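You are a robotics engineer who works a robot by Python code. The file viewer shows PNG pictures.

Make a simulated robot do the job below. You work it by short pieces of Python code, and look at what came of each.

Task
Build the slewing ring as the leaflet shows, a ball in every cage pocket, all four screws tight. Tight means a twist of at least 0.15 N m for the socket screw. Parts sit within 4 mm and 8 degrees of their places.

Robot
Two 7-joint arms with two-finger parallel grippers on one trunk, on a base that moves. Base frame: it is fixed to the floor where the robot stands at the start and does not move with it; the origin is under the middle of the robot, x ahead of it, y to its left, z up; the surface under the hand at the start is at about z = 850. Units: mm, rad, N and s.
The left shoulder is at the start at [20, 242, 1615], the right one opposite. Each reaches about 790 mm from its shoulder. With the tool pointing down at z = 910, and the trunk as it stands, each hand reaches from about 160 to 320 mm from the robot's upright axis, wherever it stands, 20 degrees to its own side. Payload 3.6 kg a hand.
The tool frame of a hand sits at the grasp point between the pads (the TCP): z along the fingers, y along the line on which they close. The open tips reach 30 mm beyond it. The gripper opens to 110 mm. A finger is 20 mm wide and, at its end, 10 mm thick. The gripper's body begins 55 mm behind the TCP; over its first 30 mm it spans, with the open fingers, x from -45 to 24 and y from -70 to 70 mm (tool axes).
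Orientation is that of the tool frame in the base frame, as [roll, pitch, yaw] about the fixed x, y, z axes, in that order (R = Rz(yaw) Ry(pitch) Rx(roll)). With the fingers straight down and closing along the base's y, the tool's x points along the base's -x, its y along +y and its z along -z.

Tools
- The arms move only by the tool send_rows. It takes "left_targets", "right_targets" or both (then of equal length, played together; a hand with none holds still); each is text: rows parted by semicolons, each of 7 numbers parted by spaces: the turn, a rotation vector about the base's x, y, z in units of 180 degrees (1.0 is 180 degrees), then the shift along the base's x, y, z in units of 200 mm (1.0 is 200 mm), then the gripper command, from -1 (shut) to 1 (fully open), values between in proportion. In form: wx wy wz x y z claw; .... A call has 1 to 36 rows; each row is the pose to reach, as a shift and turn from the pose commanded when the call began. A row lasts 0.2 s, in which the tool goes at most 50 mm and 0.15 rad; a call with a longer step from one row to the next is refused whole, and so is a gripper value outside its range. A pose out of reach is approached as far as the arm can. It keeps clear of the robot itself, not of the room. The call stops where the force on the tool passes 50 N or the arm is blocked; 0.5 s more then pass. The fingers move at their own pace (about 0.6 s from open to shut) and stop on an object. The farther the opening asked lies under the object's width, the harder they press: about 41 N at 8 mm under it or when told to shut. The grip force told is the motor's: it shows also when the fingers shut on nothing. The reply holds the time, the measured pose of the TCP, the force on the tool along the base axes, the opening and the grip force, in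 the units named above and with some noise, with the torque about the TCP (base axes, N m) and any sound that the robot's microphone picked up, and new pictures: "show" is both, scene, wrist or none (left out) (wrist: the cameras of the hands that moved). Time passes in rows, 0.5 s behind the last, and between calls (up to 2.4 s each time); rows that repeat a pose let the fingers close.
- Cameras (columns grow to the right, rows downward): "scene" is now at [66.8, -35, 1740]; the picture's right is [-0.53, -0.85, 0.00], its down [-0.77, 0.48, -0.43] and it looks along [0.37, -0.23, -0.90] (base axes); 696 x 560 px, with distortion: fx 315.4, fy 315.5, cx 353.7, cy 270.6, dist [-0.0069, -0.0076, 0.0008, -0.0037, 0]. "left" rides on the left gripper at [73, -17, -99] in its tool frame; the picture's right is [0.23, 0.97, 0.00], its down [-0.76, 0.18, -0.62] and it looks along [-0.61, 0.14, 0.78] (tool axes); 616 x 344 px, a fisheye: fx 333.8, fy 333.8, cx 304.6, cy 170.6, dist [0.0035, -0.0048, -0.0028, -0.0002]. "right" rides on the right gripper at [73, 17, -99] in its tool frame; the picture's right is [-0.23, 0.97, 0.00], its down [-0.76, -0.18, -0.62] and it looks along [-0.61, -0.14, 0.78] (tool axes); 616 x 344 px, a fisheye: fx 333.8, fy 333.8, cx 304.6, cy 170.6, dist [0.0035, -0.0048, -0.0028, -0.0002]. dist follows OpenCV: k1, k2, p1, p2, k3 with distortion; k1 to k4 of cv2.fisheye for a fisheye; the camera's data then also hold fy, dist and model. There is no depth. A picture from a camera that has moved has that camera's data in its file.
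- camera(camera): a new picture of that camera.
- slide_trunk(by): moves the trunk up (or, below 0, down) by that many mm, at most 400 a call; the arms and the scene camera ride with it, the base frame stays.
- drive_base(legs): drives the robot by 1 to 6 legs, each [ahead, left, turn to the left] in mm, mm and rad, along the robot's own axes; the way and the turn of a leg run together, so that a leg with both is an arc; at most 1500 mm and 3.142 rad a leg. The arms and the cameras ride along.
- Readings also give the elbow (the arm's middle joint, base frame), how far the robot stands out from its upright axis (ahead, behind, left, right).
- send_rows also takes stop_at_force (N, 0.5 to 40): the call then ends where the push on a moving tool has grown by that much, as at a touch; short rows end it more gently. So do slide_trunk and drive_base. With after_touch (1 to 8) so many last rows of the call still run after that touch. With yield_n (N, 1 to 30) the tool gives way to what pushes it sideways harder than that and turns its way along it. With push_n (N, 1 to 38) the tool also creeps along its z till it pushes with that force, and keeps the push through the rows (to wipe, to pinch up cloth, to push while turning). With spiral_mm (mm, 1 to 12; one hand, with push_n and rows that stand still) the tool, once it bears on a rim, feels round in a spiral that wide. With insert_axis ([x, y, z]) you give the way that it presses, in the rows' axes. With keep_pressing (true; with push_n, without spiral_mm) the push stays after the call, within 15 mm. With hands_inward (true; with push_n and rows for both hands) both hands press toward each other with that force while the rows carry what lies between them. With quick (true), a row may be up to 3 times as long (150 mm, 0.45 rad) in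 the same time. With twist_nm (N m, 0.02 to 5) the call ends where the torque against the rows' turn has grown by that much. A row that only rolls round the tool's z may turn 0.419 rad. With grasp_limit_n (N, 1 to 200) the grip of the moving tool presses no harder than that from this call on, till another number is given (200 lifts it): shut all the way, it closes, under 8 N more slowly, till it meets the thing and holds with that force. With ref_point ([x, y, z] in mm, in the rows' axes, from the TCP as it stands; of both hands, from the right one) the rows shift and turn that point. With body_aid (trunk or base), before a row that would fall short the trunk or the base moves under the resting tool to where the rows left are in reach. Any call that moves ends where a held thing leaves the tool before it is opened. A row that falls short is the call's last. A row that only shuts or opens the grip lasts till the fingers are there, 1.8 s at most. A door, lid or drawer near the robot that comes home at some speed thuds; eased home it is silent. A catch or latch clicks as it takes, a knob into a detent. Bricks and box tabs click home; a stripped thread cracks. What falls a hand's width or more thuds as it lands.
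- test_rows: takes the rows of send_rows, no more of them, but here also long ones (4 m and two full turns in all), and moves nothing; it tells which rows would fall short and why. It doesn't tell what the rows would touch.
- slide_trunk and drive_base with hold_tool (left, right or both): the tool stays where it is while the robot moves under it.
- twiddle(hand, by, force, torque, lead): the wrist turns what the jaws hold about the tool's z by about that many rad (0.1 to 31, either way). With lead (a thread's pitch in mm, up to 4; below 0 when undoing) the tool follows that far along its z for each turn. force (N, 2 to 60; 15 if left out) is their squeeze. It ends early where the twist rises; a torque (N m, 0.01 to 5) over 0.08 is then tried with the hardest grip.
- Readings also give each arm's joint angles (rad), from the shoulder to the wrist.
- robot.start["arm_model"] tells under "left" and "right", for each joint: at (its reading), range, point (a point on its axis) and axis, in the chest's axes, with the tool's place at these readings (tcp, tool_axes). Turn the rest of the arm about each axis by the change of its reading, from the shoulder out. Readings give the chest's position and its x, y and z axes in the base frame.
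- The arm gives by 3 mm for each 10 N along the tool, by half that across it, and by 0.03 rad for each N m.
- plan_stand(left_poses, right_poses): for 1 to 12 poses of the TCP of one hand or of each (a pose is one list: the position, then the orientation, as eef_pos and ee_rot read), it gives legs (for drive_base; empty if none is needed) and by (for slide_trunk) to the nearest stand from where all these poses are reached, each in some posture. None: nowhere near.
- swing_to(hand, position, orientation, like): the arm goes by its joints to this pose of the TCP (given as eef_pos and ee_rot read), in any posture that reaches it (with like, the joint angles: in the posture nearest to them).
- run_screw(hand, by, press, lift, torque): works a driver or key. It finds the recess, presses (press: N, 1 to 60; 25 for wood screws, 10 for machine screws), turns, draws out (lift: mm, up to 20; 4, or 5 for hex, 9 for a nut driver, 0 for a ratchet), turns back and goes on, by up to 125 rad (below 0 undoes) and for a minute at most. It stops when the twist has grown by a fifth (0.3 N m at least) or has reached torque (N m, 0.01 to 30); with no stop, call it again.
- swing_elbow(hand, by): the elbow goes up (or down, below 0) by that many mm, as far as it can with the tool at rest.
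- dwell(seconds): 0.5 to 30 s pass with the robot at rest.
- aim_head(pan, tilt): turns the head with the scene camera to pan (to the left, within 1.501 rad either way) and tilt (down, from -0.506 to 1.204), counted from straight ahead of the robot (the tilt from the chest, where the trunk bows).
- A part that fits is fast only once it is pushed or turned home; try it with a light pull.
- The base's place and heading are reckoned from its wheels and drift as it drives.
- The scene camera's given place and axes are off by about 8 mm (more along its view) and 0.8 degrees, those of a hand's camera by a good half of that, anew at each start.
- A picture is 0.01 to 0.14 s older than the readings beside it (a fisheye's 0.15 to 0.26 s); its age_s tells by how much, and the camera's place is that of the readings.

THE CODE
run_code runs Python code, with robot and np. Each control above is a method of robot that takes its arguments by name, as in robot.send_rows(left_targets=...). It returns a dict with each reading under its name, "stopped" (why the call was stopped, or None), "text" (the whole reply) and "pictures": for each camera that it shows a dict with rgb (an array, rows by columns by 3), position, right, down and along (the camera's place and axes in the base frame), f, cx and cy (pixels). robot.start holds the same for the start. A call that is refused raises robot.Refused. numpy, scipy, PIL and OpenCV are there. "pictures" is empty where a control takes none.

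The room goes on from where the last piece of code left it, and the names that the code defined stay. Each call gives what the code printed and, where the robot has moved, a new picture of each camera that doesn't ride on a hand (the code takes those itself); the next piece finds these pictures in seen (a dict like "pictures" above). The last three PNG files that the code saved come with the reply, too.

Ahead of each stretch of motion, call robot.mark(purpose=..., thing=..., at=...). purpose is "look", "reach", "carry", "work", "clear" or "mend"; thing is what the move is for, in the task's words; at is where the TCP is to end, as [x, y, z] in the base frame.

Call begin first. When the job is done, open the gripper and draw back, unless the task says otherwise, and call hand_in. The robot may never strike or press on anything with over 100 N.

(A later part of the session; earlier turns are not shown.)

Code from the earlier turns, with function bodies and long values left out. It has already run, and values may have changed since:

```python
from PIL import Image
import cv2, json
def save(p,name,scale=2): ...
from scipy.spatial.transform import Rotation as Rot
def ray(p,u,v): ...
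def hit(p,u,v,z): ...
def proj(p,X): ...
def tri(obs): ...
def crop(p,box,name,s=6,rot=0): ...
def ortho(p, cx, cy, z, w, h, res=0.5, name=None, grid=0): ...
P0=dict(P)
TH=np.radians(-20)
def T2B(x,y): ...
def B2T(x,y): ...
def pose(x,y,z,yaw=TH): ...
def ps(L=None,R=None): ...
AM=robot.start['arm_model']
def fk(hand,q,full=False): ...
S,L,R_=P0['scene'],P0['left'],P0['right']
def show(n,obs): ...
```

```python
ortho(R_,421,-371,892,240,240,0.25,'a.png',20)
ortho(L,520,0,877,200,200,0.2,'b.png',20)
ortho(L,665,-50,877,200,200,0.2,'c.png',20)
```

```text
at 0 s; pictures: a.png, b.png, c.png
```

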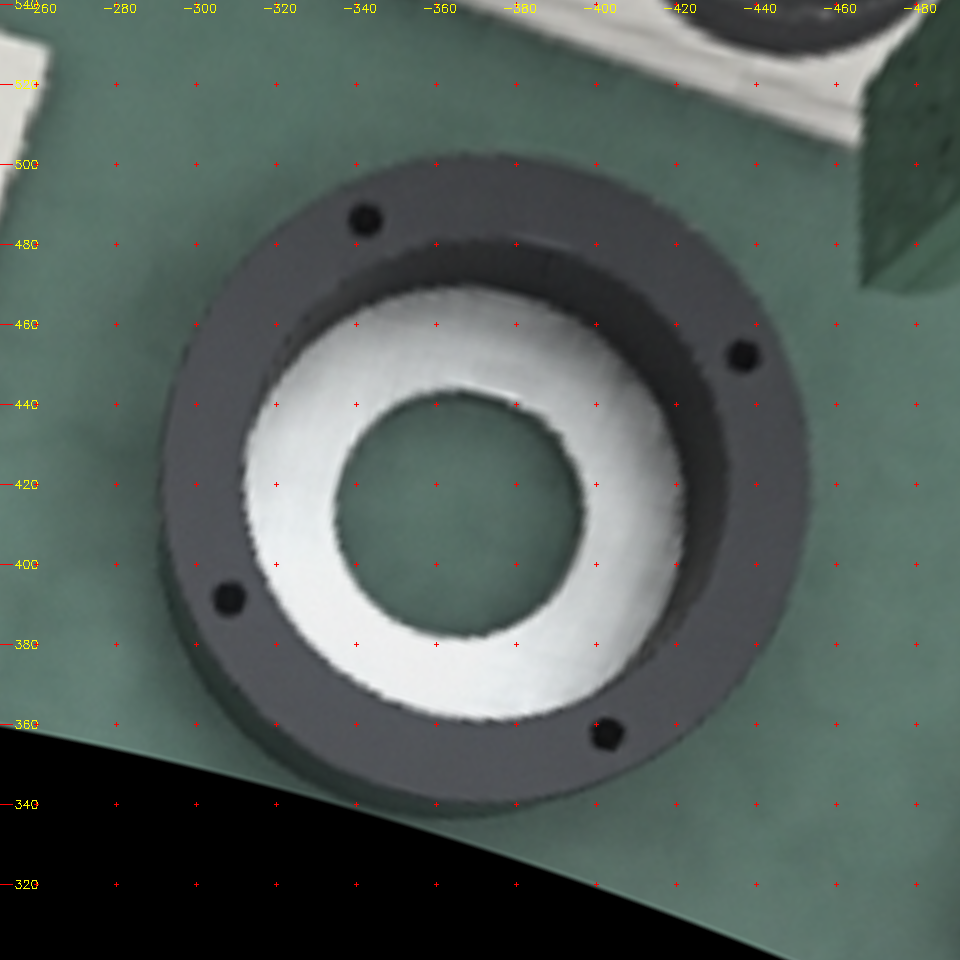

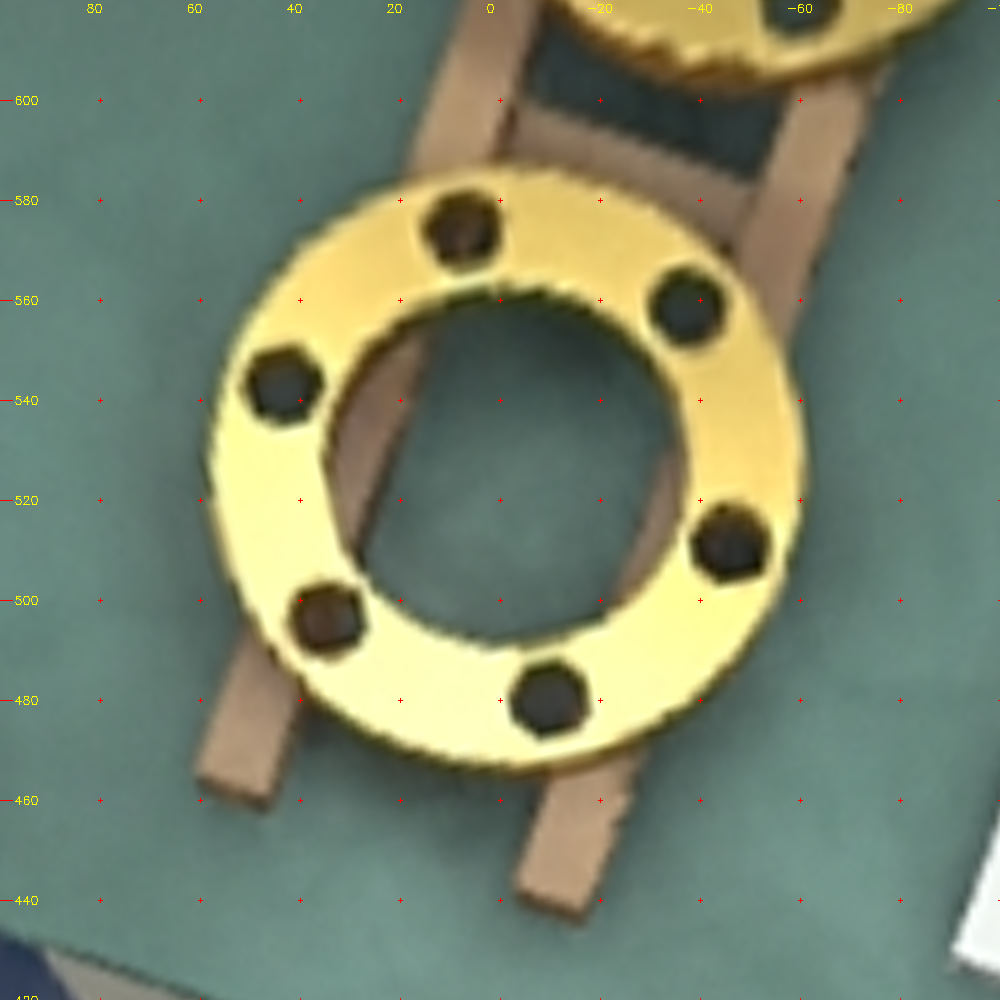

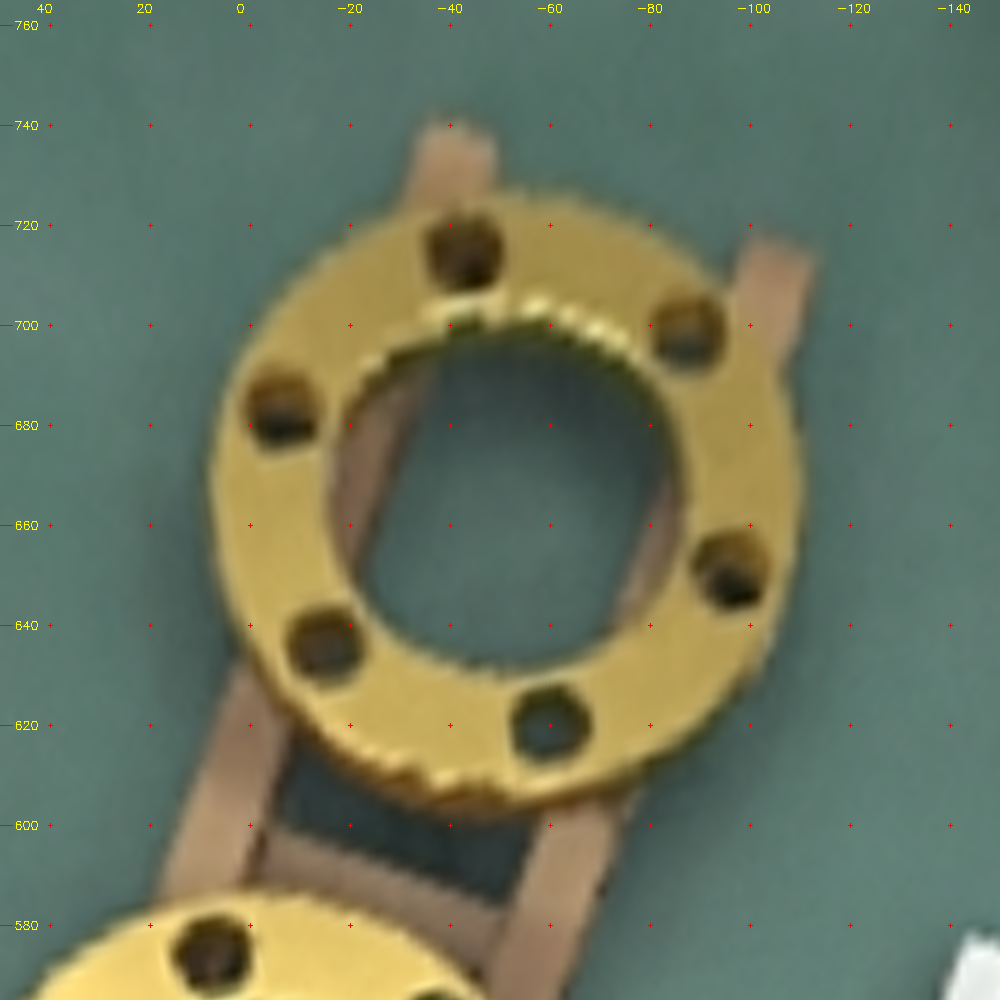

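```python
from scipy.optimize import least_squares
from scipy.spatial.transform import Slerp
RD=np.diag([-1.,1,-1])
def Rz(a): return Rot.from_euler('z',a).as_matrix()
def Rdown(yaw_t=0,tilt=0,side=0):
    # yaw_t: deg relative to table heading; tilt>0: fingers lean ahead (away from camera side)
    return Rz(TH+np.radians(yaw_t))@Rot.from_euler('y',-np.radians(tilt)).as_matrix()@Rot.from_euler('x',np.radians(side)).as_matrix()@RD
def ik(hand,pos,R,q0,w=0.02):
    lo,hi=np.array(AM[hand]['range']).T
    def f(q):
        p,Rt=fk(hand,q)
        return np.r_[(p-pos)/100,Rot.from_matrix(Rt@R.T).as_rotvec(),w*(q-q0)*0.1]
    r=least_squares(f,np.clip(q0,lo+0.06,hi-0.06),bounds=(lo+0.05,hi-0.05))
    p,Rt=fk(hand,r.x)
    return r.x,np.linalg.norm(p-pos),np.linalg.norm(Rot.from_matrix(Rt@R.T).as_rotvec())
def rel(stand,pt,R):
    # stand: x',y',heading(deg, table), chest z ; pt in table coords
    c=np.r_[T2B(stand[0],stand[1]),stand[3]]; Rc=Rz(TH+np.radians(stand[2]))
    return Rc.T@(np.r_[T2B(pt[0],pt[1]),pt[2]]-c),Rc.T@R
qL=np.array(robot.start['left_joint angles']); qR=np.array(robot.start['right_joint angles'])
tl={'hous':(523,-205,890),'hous_up':(523,-205,1000),'tray':(464,8,890),'cage1':(497,179,890),'cage1up':(497,179,980),'cage2':(645,181,890),'ballA':(405,291,882),'ballB':(520,332,882),'cap':(790,34,890),'hub':(815,300,920),'far':(971,258,882)}
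tr={'hous':(523,-205,890),'hous_up':(523,-205,1100),'tray':(464,8,890),'tray2':(584,8,890),'screw':(480,-450,930),'drv':(490,-540,1000),'drv_up':(490,-540,1100),'cap':(790,34,890)}
for stand in [(200,-40,0,1214),(200,-40,0,1290),(280,-40,0,1214),(280,-40,0,1290)]:
    print(stand)
    for h,t,q0 in [('left',tl,qL),('right',tr,qR)]:
        for n,pt in t.items():
            p,R=rel(stand,pt,Rdown()); q,e,er=ik(h,p,R,q0)
            print('  ',h,n,np.round(q,2),round(e,1),round(er,2),'elbow',np.round(fk(h,q,True)[2][3]))
```

```text
(200, -40, 0, 1214)
   left hous [ 0.87 -0.34 -1.25  1.22  1.54 -2.24  2.16] 0.0 0.0 elbow [ 244.  110. -175.]
   left hous_up [ 1.25 -0.32 -1.33  1.33  2.02 -2.28  2.4 ] 0.0 0.0 elbow [295. 117. -83.]
   left tray [ 0.93  0.39 -1.44  2.14  1.78 -2.21  2.43] 0.0 0.0 elbow [ 262.  335. -175.]
   left cage1 [ 0.69  0.92 -1.08  2.26  1.74 -2.07  1.88] 0.0 0.0 elbow [ 163.  475. -151.]
   left cage1up [ 1.04  0.98 -1.15  2.37  2.11 -2.18  2.07] 0.0 0.0 elbow [195. 486. -88.]
   left cage2 [ 0.83  0.64 -0.94  1.67  1.76 -2.15  1.54] 0.0 0.0 elbow [ 227.  409. -165.]
   left ballA [ 0.76  1.51 -1.4   2.46  1.47 -1.45  1.46] 1.6 0.02 elbow [ 56. 551. -31.]
   left ballB [ 0.59  1.31 -0.95  2.07  1.7  -1.65  1.22] 0.0 0.0 elbow [ 91. 537. -77.]
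   left cap [ 1.28 -0.2  -0.99  0.19  1.39 -1.65  0.87] 1.5 0.03 elbow [313. 156. -69.]
   left hub [ 1.33  0.23 -0.79  0.19  1.34 -1.71  0.44] 2.1 0.04 elbow [324. 292. -54.]
   left far [ 1.25  0.15 -1.1   0.19  1.21 -0.79  0.28] 59.4 0.66 elbow [320. 264. -86.]
   right hous [ 0.43  0.5  -0.71  2.14  2.64  2.81  2.87] 0.0 0.0 elbow [ 158. -374. -247.]
   right hous_up [ 0.76  0.57 -0.56  2.46  2.81  2.81  2.95] 44.8 0.53 elbow [ 224. -398. -179.]
   right tray [-0.   -0.35 -0.76  1.97  1.57  2.81  2.49] 5.1 0.14 elbow [  40. -115. -286.]
   right tray2 [ 0.55 -0.27 -0.69  1.47  2.07  2.81  2.69] 0.0 0.0 elbow [ 193. -141. -241.]
   right screw [ 0.79 -0.35  1.14  2.16  0.9   2.81  0.38] 8.1 0.03 elbow [ 242. -159. -205.]
   right drv [ 1.3  -0.17  1.41  2.    0.98  2.22  0.56] 0.0 0.0 elbow [ 322. -217.  -78.]
   right drv_up [ 1.64 -0.17  1.38  1.97  0.69  2.15  0.58] 0.0 0.0 elbow [ 331. -218.   26.]
   right cap [ 0.97 -0.35 -0.37  0.69  2.81  1.67  2.95] 31.9 0.35 elbow [ 273. -124. -141.]
(200, -40, 0, 1290)
   left hous [ 0.8  -0.35 -1.34  1.04  1.33 -1.93  1.93] 0.0 0.0 elbow [ 228.  108. -192.]
   left hous_up [ 0.98 -0.33 -1.28  1.27  1.7  -2.29  2.27] 0.0 0.0 elbow [ 261.  113. -152.]
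   left tray [ 0.62  0.37 -1.31  1.99  1.47 -2.19  2.18] 0.0 0.0 elbow [ 200.  329. -241.]
   left cage1 [ 0.51  0.86 -1.07  2.1   1.45 -1.9   1.68] 0.0 0.0 elbow [ 140.  462. -188.]
   left cage1up [ 0.74  0.94 -1.09  2.28  1.79 -2.1   1.91] 0.0 0.0 elbow [ 169.  478. -143.]
   left cage2 [ 0.72  0.58 -0.95  1.52  1.51 -1.93  1.34] 0.0 0.0 elbow [ 212.  393. -195.]
   left ballA [ 0.43  1.37 -1.28  2.3   1.19 -1.34  1.44] 0.0 0.0 elbow [ 65. 542. -78.]
   left ballB [ 0.46  1.19 -0.98  1.92  1.5  -1.49  1.12] 0.0 0.0 elbow [  95.  523. -116.]
   left cap [ 1.14 -0.2  -0.89  0.19  1.13 -1.38  0.76] 7.1 0.12 elbow [ 301.  159. -109.]
   left hub [ 1.19  0.21 -0.67  0.19  1.12 -1.46  0.33] 6.6 0.11 elbow [315. 290. -93.]
   left far [ 1.13  0.15 -1.08  0.19  1.11 -0.61  0.26] 80.8 0.7 elbow [ 308.  263. -120.]
   right hous [-0.   -0.35 -0.    1.99  1.73  2.56  1.96] 0.0 0.0 elbow [  47. -134. -293.]
   right hous_up [ 0.6   0.6  -0.59  2.45  2.81  2.81  2.95] 14.8 0.35 elbow [ 190. -404. -206.]
   right tray [-0.01 -0.35 -0.68  1.73  1.85  2.52  2.75] 0.0 0.0 elbow [  39. -118. -287.]
   right tray2 [ 0.39 -0.35 -0.55  1.31  2.22  2.31  2.91] 0.0 0.0 elbow [ 153. -120. -256.]
   right screw [ 0.48 -0.35  1.02  2.08  1.44  2.59  0.86] 0.0 0.0 elbow [ 171. -158. -261.]
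   right drv [ 0.98 -0.16  1.35  1.94  1.21  2.36  0.62] 0.0 0.0 elbow [ 283. -219. -168.]
   right drv_up [ 1.39 -0.17  1.41  2.    0.91  2.2   0.56] 0.0 0.0 elbow [ 328. -218.  -51.]
   right cap [ 0.84 -0.35 -0.31  0.65  2.81  1.41  2.95] 43.0 0.43 elbow [ 254. -126. -173.]
(280, -40, 0, 1214)
   left hous [ 0.86 -0.31 -1.43  1.48  1.67 -2.28  2.47] 0.0 0.0 elbow [ 241.  120. -184.]
   left hous_up [ 1.31 -0.32 -1.46  1.58  2.09 -2.19  2.63] 0.0 0.0 elbow [297. 116. -70.]
   left tray [ 0.95  0.35 -1.63  2.34  1.75 -2.22  2.73] 0.0 0.0 elbow [ 265.  323. -176.]
   left cage1 [ 0.67  1.01 -1.21  2.46  1.72 -2.05  2.03] 4.2 0.07 elbow [ 145.  492. -140.]
   left cage1up [ 0.69  0.86 -0.81  2.46  2.71 -2.81  2.66] 11.3 0.22 elbow [ 174.  465. -156.]
   left cage2 [ 0.75  0.81 -1.01  2.01  1.78 -2.11  1.73] 0.0 0.0 elbow [ 190.  451. -159.]
   left ballA [ 1.1   1.68 -1.89  2.46  1.6  -1.26  1.14] 15.3 0.27 elbow [  9. 555.  -5.]
   left ballB [ 0.65  1.55 -1.22  2.32  1.54 -1.4   1.26] 0.0 0.0 elbow [ 49. 553. -22.]
   left cap [ 1.    0.14 -1.    1.15  1.58 -2.12  1.51] 0.0 0.0 elbow [ 291.  262. -155.]
   left hub [ 0.99  0.61 -0.79  1.15  1.7  -2.13  1.04] 0.0 0.0 elbow [ 254.  404. -130.]
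   left far [ 1.27  0.16 -0.94  0.19  1.24 -1.2   0.34] 23.2 0.36 elbow [322. 267. -77.]
   right hous [ 0.22  0.58 -0.7   2.42  2.58  2.81  2.95] 1.9 0.05 elbow [ 101. -396. -260.]
   right hous_up [ 0.66  0.53 -0.59  2.46  2.81  2.81  2.95] 113.9 0.45 elbow [ 210. -384. -204.]
   right tray [-0.28 -0.35 -0.91  2.13  1.36  2.81  2.46] 4.0 0.11 elbow [ -41. -113. -279.]
   right tray2 [ 0.46 -0.09 -0.93  1.81  2.27  2.81  2.95] 4.0 0.09 elbow [ 172. -191. -269.]
   right screw [ 0.85 -0.35  1.38  2.4   0.86  2.81  0.03] 5.0 0.06 elbow [ 250. -161. -196.]
   right drv [ 1.37 -0.11  1.52  2.21  0.99  2.11  0.33] 0.0 0.0 elbow [ 327. -238.  -59.]
   right drv_up [ 1.71 -0.1   1.4   2.18  0.68  2.01  0.38] 0.0 0.0 elbow [ 329. -238.   49.]
   right cap [ 0.92 -0.35 -0.54  0.8   2.76  2.05  2.95] 11.7 0.18 elbow [ 264. -120. -153.]
(280, -40, 0, 1290)
   left hous [ 0.63 -0.31 -1.38  1.32  1.31 -2.14  2.19] 0.0 0.0 elbow [ 193.  120. -230.]
   left hous_up [ 1.01 -0.31 -1.47  1.52  1.83 -2.26  2.55] 0.0 0.0 elbow [ 266.  119. -150.]
   left tray [ 0.54  0.39 -1.45  2.18  1.43 -2.28  2.43] 0.0 0.0 elbow [ 176.  334. -255.]
   left cage1 [ 0.42  0.98 -1.19  2.34  1.3  -1.85  1.84] 0.0 0.0 elbow [ 109.  485. -175.]
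   left cage1up [ 0.23  0.77 -0.64  2.46  2.19 -2.81  2.38] 5.9 0.1 elbow [  97.  446. -224.]
   left cage2 [ 0.59  0.74 -1.    1.86  1.51 -1.93  1.54] 0.0 0.0 elbow [ 170.  435. -195.]
   left ballA [ 0.36  1.49 -1.48  2.45  0.87 -1.21  1.6 ] 0.0 0.0 elbow [ 41. 550. -49.]
   left ballB [ 0.48  1.4  -1.23  2.15  1.32 -1.26  1.23] 0.0 0.0 elbow [ 65. 545. -66.]
   left cap [ 0.94  0.1  -1.06  0.96  1.4  -1.83  1.29] 0.0 0.0 elbow [ 280.  246. -174.]
   left hub [ 0.92  0.56 -0.85  1.    1.54 -1.85  0.84] 0.0 0.0 elbow [ 251.  389. -151.]
   left far [ 1.13  0.15 -0.9   0.19  1.1  -0.94  0.28] 34.7 0.45 elbow [ 309.  266. -116.]
   right hous [-0.28 -0.35 -0.09  2.23  1.75  2.52  1.98] 0.0 0.0 elbow [ -34. -132. -288.]
   right hous_up [ 0.48  0.57 -0.62  2.46  2.81  2.81  2.95] 72.5 0.27 elbow [ 165. -396. -230.]
   right tray [-0.3  -0.35 -0.79  1.91  1.72  2.44  2.77] 0.0 0.0 elbow [ -45. -115. -279.]
   right tray2 [ 0.12 -0.35 -0.63  1.62  1.95  2.48  2.78] 0.0 0.0 elbow [  78. -118. -282.]
   right screw [ 0.24 -0.35  1.04  2.31  1.45  2.81  0.63] 2.0 0.03 elbow [ 105. -158. -289.]
   right drv [ 1.04 -0.14  1.54  2.15  1.21  2.29  0.36] 0.0 0.0 elbow [ 290. -228. -157.]
   right drv_up [ 1.46 -0.1   1.5   2.22  0.92  2.07  0.33] 0.0 0.0 elbow [ 331. -239.  -31.]
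   right cap [ 0.8  -0.35 -0.44  0.73  2.81  1.74  2.95] 17.9 0.27 elbow [ 244. -123. -183.]
at 0 s; pictures: none, as the robot has not moved
```

```python
r=robot.camera(camera='scene'); print(r.keys()); print(r['text'])
ST={'last':robot.start}
def eR(e): return Rot.from_euler('xyz',e).as_matrix()
def cur(hand):
    r=ST['last']; return np.array(r[hand+'_eef_pos'],float),eR(r[hand+'_ee_rot'])
def g_of(gap): return float(np.clip(gap/55.-1,-1,1))
GR={'left':1.0,'right':1.0}
def path(p0,R0,g0,wps,blend=25):
    # wps: list of (pos,R,grip); dense polyline with rounded corners
    Ps=[np.array(p0,float)]+[np.array(w[0],float) for w in wps]
    Rs=[R0]+[w[1] for w in wps]; Gs=[g0]+[w[2] for w in wps]
    pts=[];rv=[];gs=[]
    for i in range(len(wps)):
        ang=np.linalg.norm(Rot.from_matrix(Rs[i+1]@Rs[i].T).as_rotvec())
        n=max(2,int(max(np.linalg.norm(Ps[i+1]-Ps[i]),ang*300)/1.0))
        sl=Slerp([0,1],Rot.from_matrix([Rs[i],Rs[i+1]]))
        t=np.linspace(0,1,n,endpoint=False)
        pts+=list(Ps[i]+t[:,None]*(Ps[i+1]-Ps[i])); rv+=list(sl(t).as_quat()); gs+=list(Gs[i]+t*(Gs[i+1]-Gs[i]))
    pts.append(Ps[-1]); rv.append(Rot.from_matrix(Rs[-1]).as_quat()); gs.append(Gs[-1])
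    pts=np.array(pts); rv=np.array(rv); gs=np.array(gs)
    for i in range(1,len(rv)):
        if rv[i]@rv[i-1]<0: rv[i]=-rv[i]
    N=len(pts); po=pts.copy(); ro=rv.copy()
    for i in range(N):
        k=min(blend,i,N-1-i)
        if k>0: po[i]=pts[i-k:i+k+1].mean(0); ro[i]=rv[i-k:i+k+1].mean(0)
    return po,ro,gs
def timing(Ltot,v,v0=None,v1=None,acc=None):
    acc=acc or max(v/2.5,1); v0=v0 or min(v,acc); v1=v1 or min(v,acc*0.7)
    n=1
    while True:
        st=np.array([min(v,v0+acc*i,v1+acc*(n-1-i)) for i in range(n)])
        if st.sum()>=Ltot: break
        n+=1
    return np.cumsum(st)/st.sum()
def mkrows(spec,v=40,blend=25,hold=0,v1=None,start=None):
    D={h:path(*((start or {}).get(h) or cur(h)),GR[h],w,blend) for h,w in spec.items()}
    Lmax=max(len(d[0]) for d in D.values())
    s=timing(Lmax,v,v1=v1); out={}
    for h,(po,ro,gs) in D.items():
        p0,R0=(start or {}).get(h) or cur(h); rows=[]; prev=np.zeros(3)
        for u in list(s)+[1.0]*hold:
            f=u*(len(po)-1); i=min(int(f),len(po)-2); a=f-i
            p=po[i]*(1-a)+po[i+1]*a; q=ro[i]*(1-a)+ro[i+1]*a; g=gs[i]*(1-a)+gs[i+1]*a
            w=Rot.from_matrix(Rot.from_quat(q).as_matrix()@R0.T).as_rotvec()
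            rows.append(' '.join('%.5f'%x for x in list(w/np.pi)+list((p-p0)/200)+[np.clip(g,-1,1)]))
        out[h+'_targets']='; '.join(rows)
    return out
def brief(r,hands=('left','right')):
    for h in hands:
        p=np.array(r[h+'_eef_pos'])
        print(h,'pos',p,'T',np.round(B2T(*p[:2]),1),'rot',r[h+'_ee_rot'],'F',r[h+'_wrist_force'],'M',r[h+'_moment'],'gap',r[h+'_finger_gap'],'gf',r[h+'_grasp_force'],'q',r[h+'_joint angles'])
    known=('clock','left_','right_','trunk travel','robot x','stands out','chest','head pan')
    ex=[l for l in r['text'].split('\n') if not l.startswith(known)]
    print('t',r['clock'],'stopped',r['stopped'],'chest',r['chest position'],ex)
def move(spec,v=40,blend=25,hold=0,v1=None,test=False,start=None,quiet=False,**kw):
    rows=mkrows(spec,v,blend,hold,v1,start)
    if test:
        r=robot.test_rows(**rows); print(len(list(rows.values())[0].split(';')),'rows:',r['text']); return r
    r=robot.send_rows(**rows,**kw); ST['last']=r
    for h,w in spec.items(): GR[h]=w[-1][2]
    if not quiet: brief(r,list(spec))
    return r
def TB(x,y,z): return np.r_[T2B(x,y),z]
Rw=Rdown(20,35); Lw=Rdown(20,0)
for cz in [1614,1414,1264]:
    q,e,er=ik('right',np.array([330,-480,1130-cz]),Rw,qR); print(cz,np.round(q,2),e,er)
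spec={'right':[([330,-480,1130],Rw,1)],'left':[([260,209,1192],Lw,1)]}
move(spec,test=True)
```

```text
dict_keys(['stopped', 'text', 'taken', 'pictures'])
taken
1614 [ 0.4  -0.21  1.39  1.63  2.81  1.67  1.22] 0.00040992279662747716 2.1603088470510292e-05
1414 [0.06 0.17 0.83 2.15 2.81 2.31 1.73] 0.00017677900017063522 4.523987111673739e-06
1264 [ 1.61 -0.19  1.52  2.25  1.18  2.36  0.28] 0.0007284661939558633 2.142168538603009e-05
8 rows: right hand would fall short: row 6, 7, 8 (row 6: the arm would meet the robot's body; short by 25.0 mm and 0.087 rad; another posture of the arm reaches the last pose; with body_aid the robot looks for a place from which the rows are in reach)
at 0 s; pictures: scene
```

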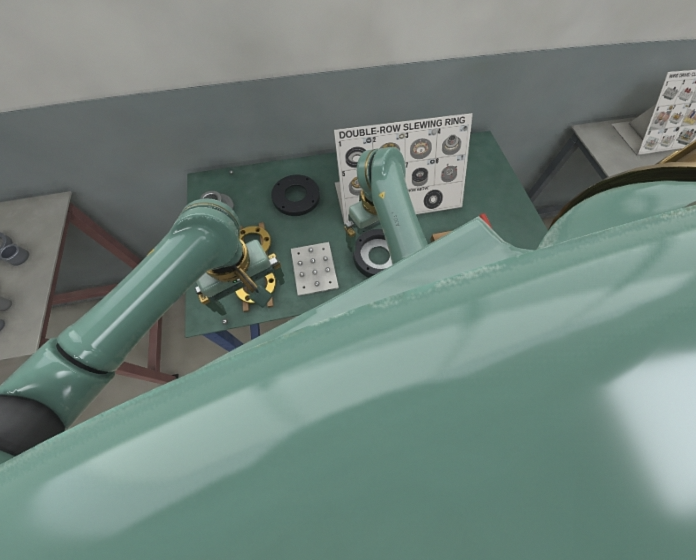

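```python
qm=np.array([0.5,0.9,-0.9,1.6,1.5,-1.7,1.4])
for tgt in [[330,-480,1130],[350,-450,1150]]:
  for cz in [1614,1414,1264]:
    q,e,er=ik('right',np.array(tgt)-[0,0,cz],Rw,qm); print(tgt,cz,np.round(q,2),round(e,1),round(er,3),np.round(fk('right',q,True)[2][3]))
q1,_,_=ik('right',np.array([350,-450,1150-1614]),Rw,qm)
for t in np.linspace(0,1,11):
    p,R,pts,_=fk('right',qR+(q1-qR)*t,True); print(np.round(p+[0,0,1614]),np.round(R[:,2],2))
```

```text
[330, -480, 1130] 1614 [-0.19  1.21 -0.61  1.64  0.47 -0.38  1.02] 0.0 0.0 [  19. -528. -127.]
[330, -480, 1130] 1414 [ 0.61  1.81 -1.25  2.15  0.93 -0.52  1.04] 0.0 0.0 [   0. -551.   45.]
[330, -480, 1130] 1264 [ 1.04  1.98 -1.11  2.25  1.73 -0.98  0.67] 0.0 0.0 [ -60. -538.   62.]
[350, -450, 1150] 1614 [-0.05  1.24 -0.73  1.73  0.47 -0.52  1.15] 0.0 0.0 [  35. -530. -121.]
[350, -450, 1150] 1414 [ 0.6   1.76 -1.12  2.21  1.02 -0.7   1.1 ] 0.0 0.0 [  11. -553.   35.]
[350, -450, 1150] 1264 [ 0.99  1.88 -0.95  2.27  1.75 -1.13  0.85] 0.0 0.0 [ -32. -546.   54.]
[ 369. -297. 1126.] [ 0.  0. -1.]
[ 391. -402. 1159.] [ 0.11 -0.48 -0.87]
[ 422. -472. 1226.] [ 0.29 -0.79 -0.55]
[ 458. -494. 1303.] [ 0.5  -0.85 -0.15]
[ 491. -470. 1364.] [ 0.71 -0.68  0.18]
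[ 512. -416. 1388.] [ 0.88 -0.34  0.33]
[ 513. -358. 1368.] [0.97 0.03 0.25]
[ 493. -322. 1313.] [ 0.95  0.31 -0.  ]
[ 453. -326. 1242.] [ 0.85  0.39 -0.35]
[ 402. -372. 1181.] [ 0.71  0.27 -0.65]
[ 350. -450. 1150.] [ 0.57 -0.   -0.82]
at 0 s; pictures: none, as the robot has not moved
```

```python
def eul(R): return [float(x) for x in Rot.from_matrix(R).as_euler('xyz')]
def cam(c,name=None,s=2):
    p=robot.camera(camera=c)['pictures'][c]
    r=ST['last']
    if c!='scene': p['tool']=cur(c)
    if name: save(p,name,s)
    return p
q1,_,_=ik('right',np.array([350,-450,1150-1614]),Rw,np.array([0.2,0.8,-0.5,1.7,0.7,-0.7,1.1])); print(q1)
robot.mark(purpose='look',thing='leaflet',at=[350,-450,1150])
r=robot.swing_to(hand='right',position=[350,-450,1150],orientation=eul(Rw),like=[float(x) for x in q1]); ST['last']=r; brief(r)
robot.mark(purpose='reach',thing='cage',at=[260,209,1192])
r=move({'left':[([260,209,1192],Lw,0.2)]})
P1={c:cam(c,c+'.png') for c in ['right','left','scene']}
```

```text
[-0.16547148  1.18336913 -0.56200311  1.73300764  0.55846506 -0.5513156
  1.00393037]
left pos [ 346.9    2.6 1192.7] T [325.1 121.1] rot [3.139, -0.004, 3.141] F [0.7, 0.6, -0.3] M [-0.01, 0.02, 0.01] gap 110.1 gf 0.1 q [0.681, 0.159, -1.218, 1.564, 1.381, -2.053, 1.885]
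right pos [ 350.1 -450.  1149.1] T [ 482.9 -303.1] rot [3.141, 0.613, 3.138] F [-0.1, -0.3, 0.1] M [0.02, -0.01, -0.02] gap 109.9 gf 0.1 q [-0.199, 1.162, -0.511, 1.74, 0.571, -0.569, 0.979]
t 3.9 stopped None chest [1.1, 0.4, 1614.0] []
left pos [ 261.6  208.2 1193.9] T [174.6 285.1] rot [-3.134, 0.005, -3.14] F [-0.4, 0.5, 0.0] M [0.03, 0.0, 0.02] gap 65.9 gf 0.2 q [0.433, 0.871, -1.131, 2.162, 1.318, -1.834, 1.724]
t 6.2 stopped None chest [0.9, 0.7, 1614.0] ["left joints allow a turn about the tool's z of: [4.712, -1.92]"]
at 6 s; pictures: scene, right.png, left.png, scene.png
```

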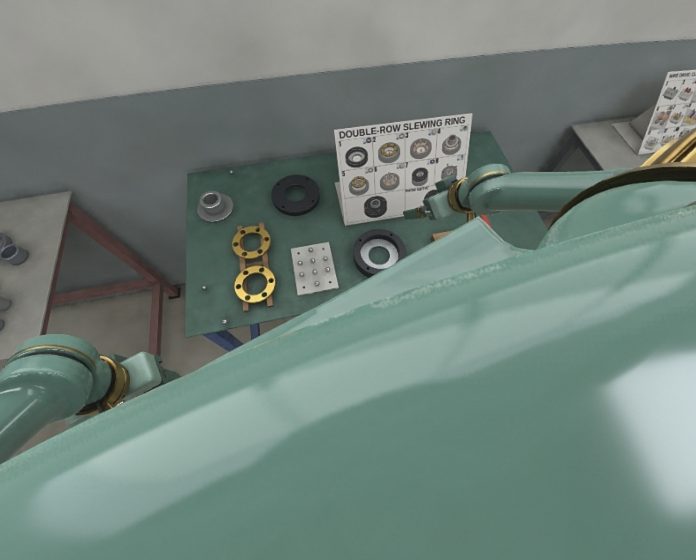

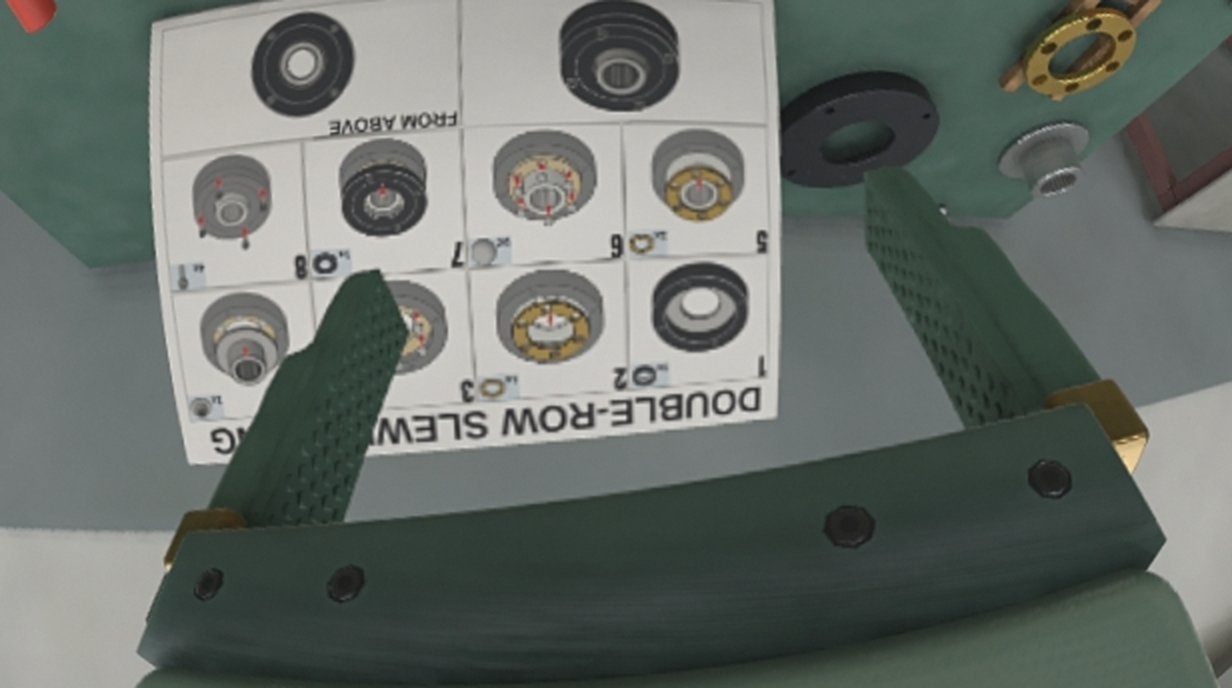

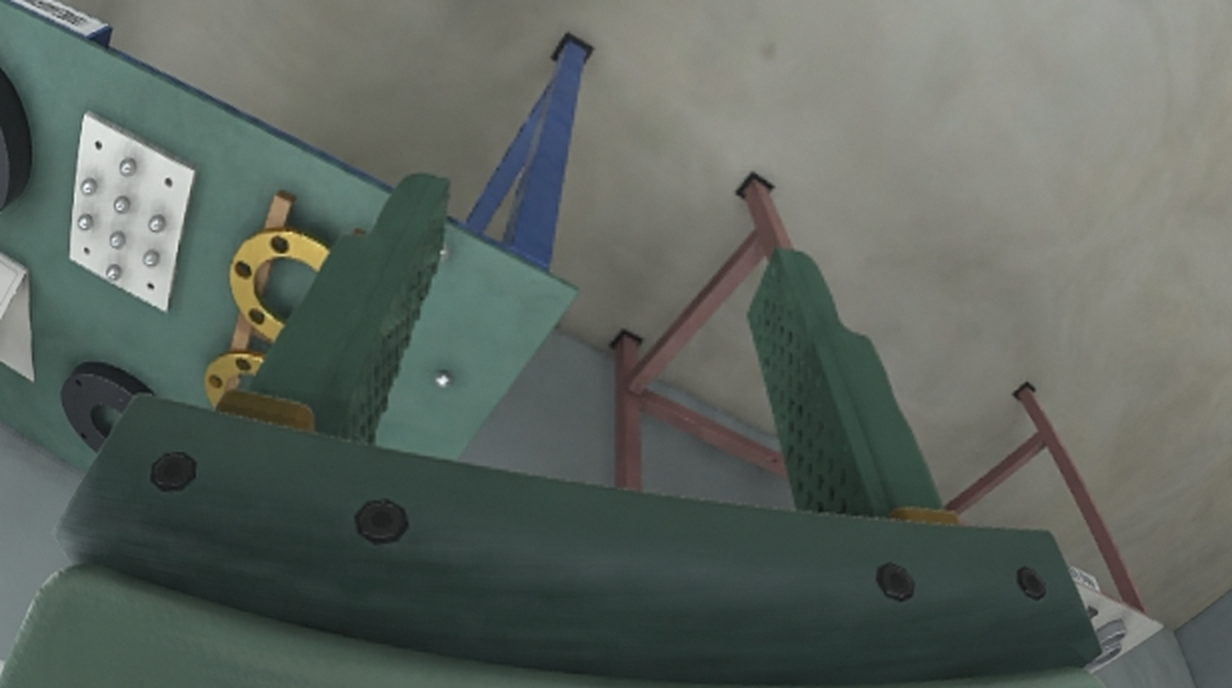

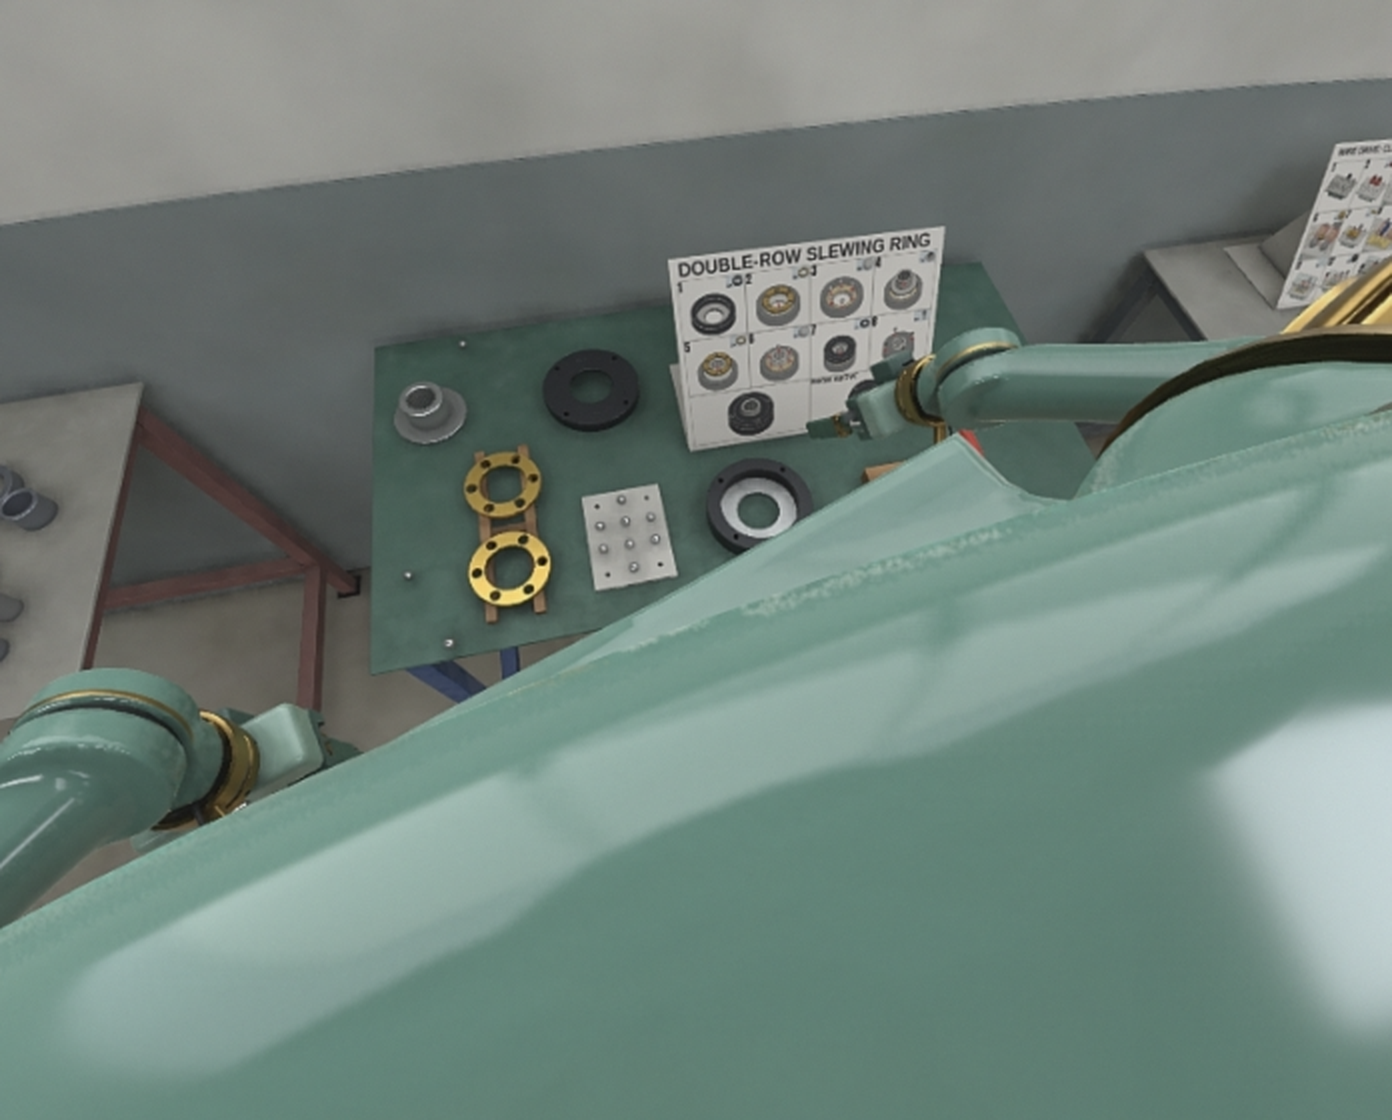

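```python
def camavg(c,n=6):
    ps_=[cam(c) for _ in range(n)]
    p=dict(ps_[0]); p['rgb']=np.mean([q['rgb'].astype(float) for q in ps_],0)
    for k in ['position','right','down','along']: p[k+'_all']=np.array([q[k] for q in ps_]); p[k]=p[k+'_all'].mean(0)
    return p
P1={c:camavg(c) for c in ['right','left','scene']}
print(P1['right']['position_all'],P1['right']['along_all'])
crop(P1['right'],(225,0,400,235),'a.png',6,180)
crop(P1['right'],(70,0,245,235),'b.png',6,180)
crop(P1['scene'],(170,105,560,345),'c.png',4)
```

```text
[[ 234.6 -430.4 1189.4]
 [ 234.6 -430.4 1189.4]
 [ 234.6 -430.4 1189.4]
 [ 234.6 -430.4 1189.4]
 [ 234.6 -430.4 1189.4]
 [ 234.6 -430.4 1189.4]] [[ 0.9455 -0.1469 -0.2906]
 [ 0.9455 -0.1469 -0.2906]
 [ 0.9455 -0.1469 -0.2906]
 [ 0.9455 -0.1469 -0.2906]
 [ 0.9455 -0.1469 -0.2906]
 [ 0.9455 -0.1469 -0.2906]]
at 6 s; pictures: a.png, b.png, c.png
```

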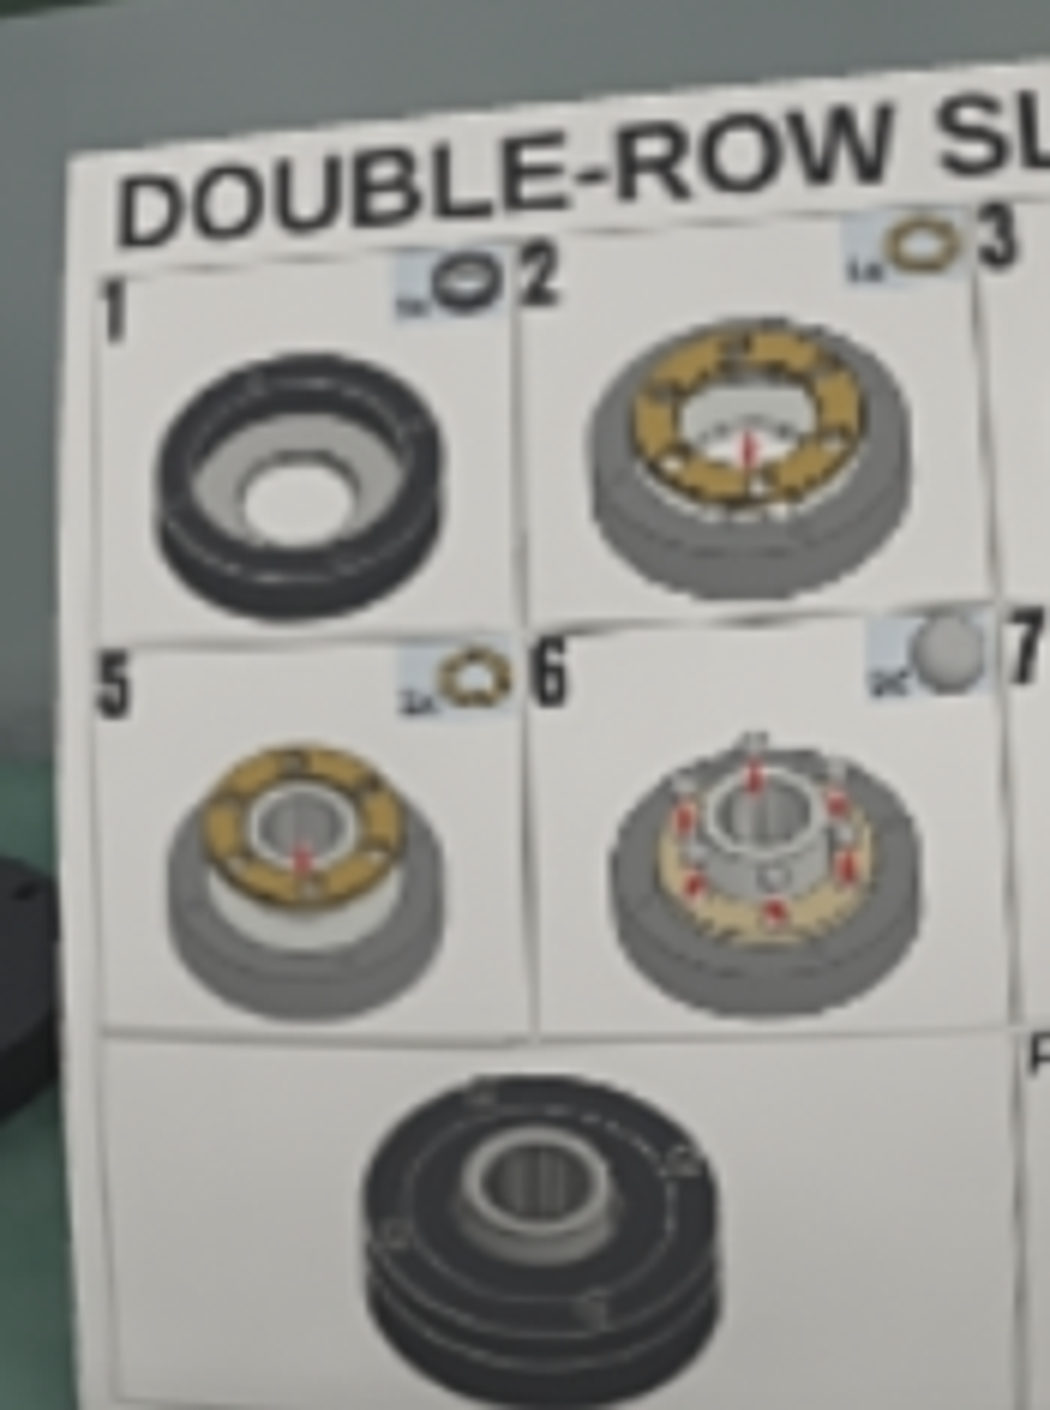

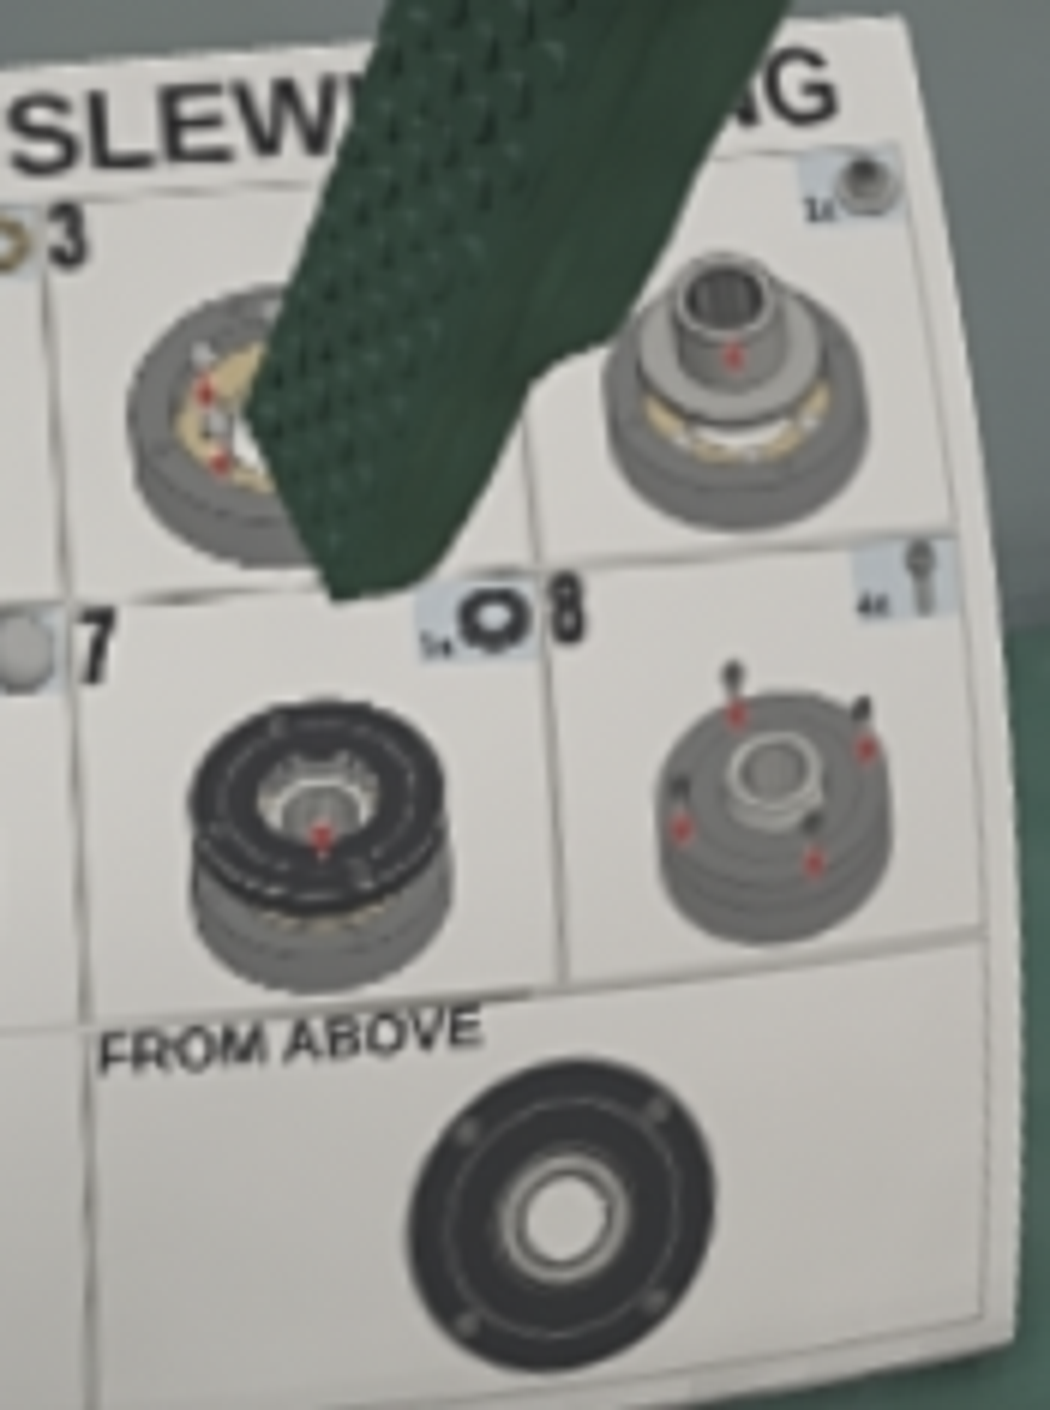

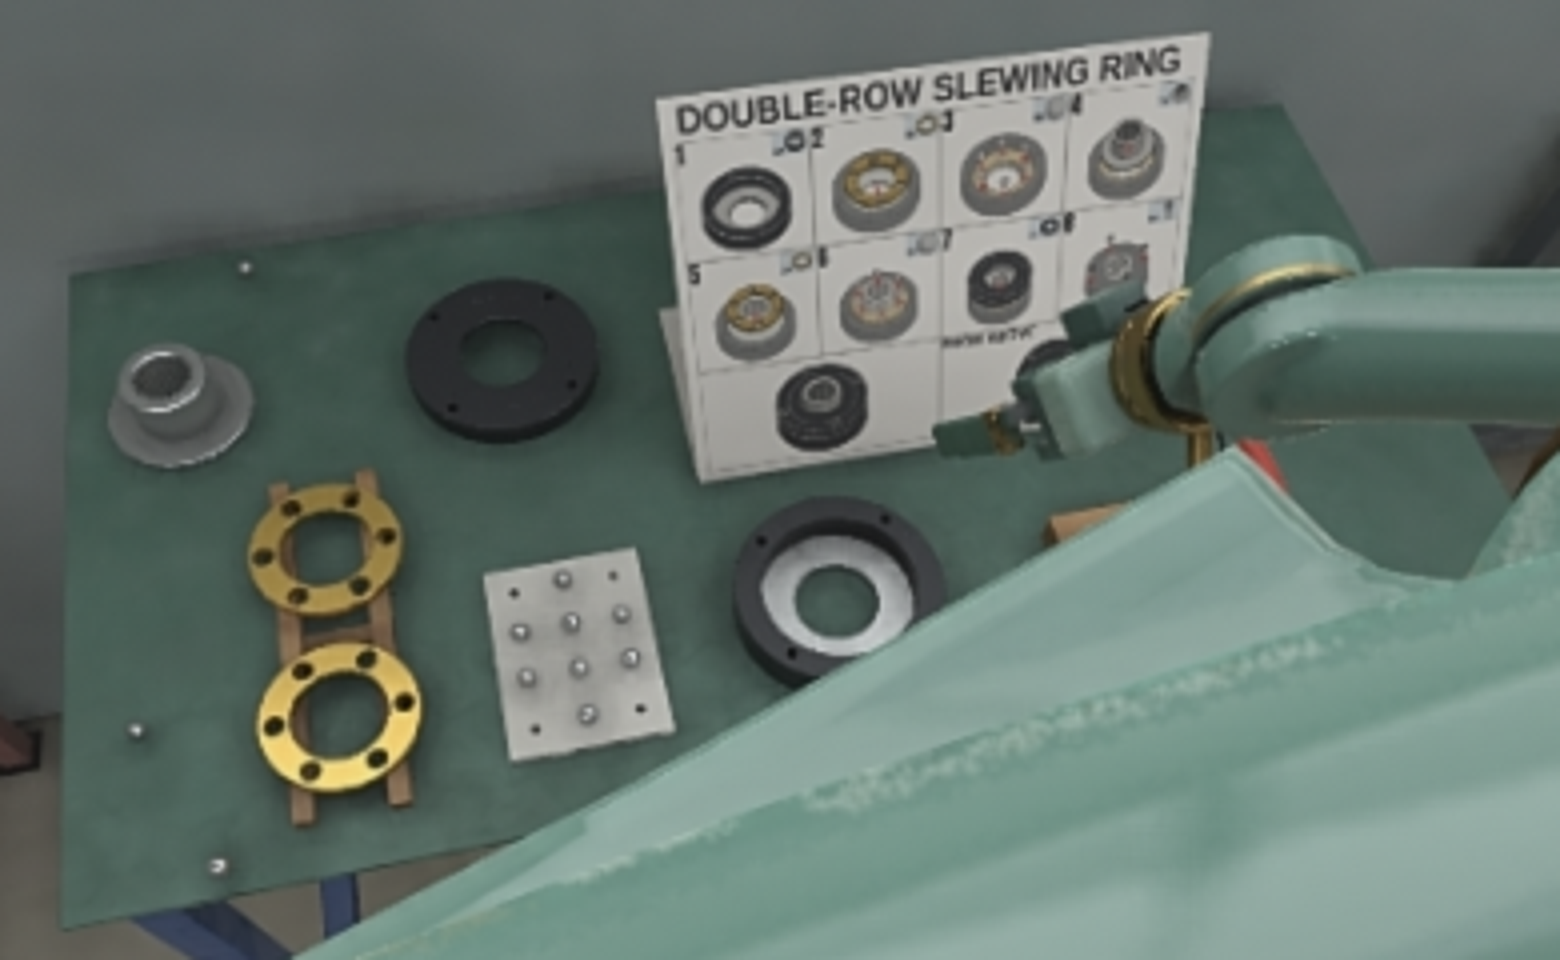

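```python
def overlay(p,pts,box,name,s=6,col=(255,0,0),lines=None):
    im=np.array(Image.fromarray(np.clip(p['rgb'],0,255).astype(np.uint8)).crop(box).resize(((box[2]-box[0])*s,(box[3]-box[1])*s),Image.BICUBIC))
    if pts is not None and len(pts):
        for u,v in proj(p,pts):
            cv2.circle(im,(int(round((u-box[0]+0.5)*s-0.5)),int(round((v-box[1]+0.5)*s-0.5))),1 if len(pts)>30 else 3,col,-1)
    if name: Image.fromarray(im).save(name)
    return im
def fingerpts(p,gap,hand):
    t,R=p['tool']; o=[]
    for sy in [-1,1]:
        for x in [-10,10]:
            for z in np.arange(-40,31,2): o.append([x,sy*gap/2,z])
            for y in np.arange(0,11,2): o.append([x,sy*(gap/2+y),30])
        for x in np.arange(-10,11,2): o.append([x,sy*gap/2,30]); o.append([x,sy*(gap/2+10),30])
    return np.array(o)@R.T+t
overlay(P1['left'],fingerpts(P1['left'],65.9,'left'),(100,60,500,280),'a.png',4)
overlay(P1['right'],fingerpts(P1['right'],109.9,'right'),(70,60,590,280),'b.png',3)
crop(P1['right'],(380,0,560,120),'c.png',8,180)
```

```text
at 6 s; pictures: a.png, b.png, c.png
```

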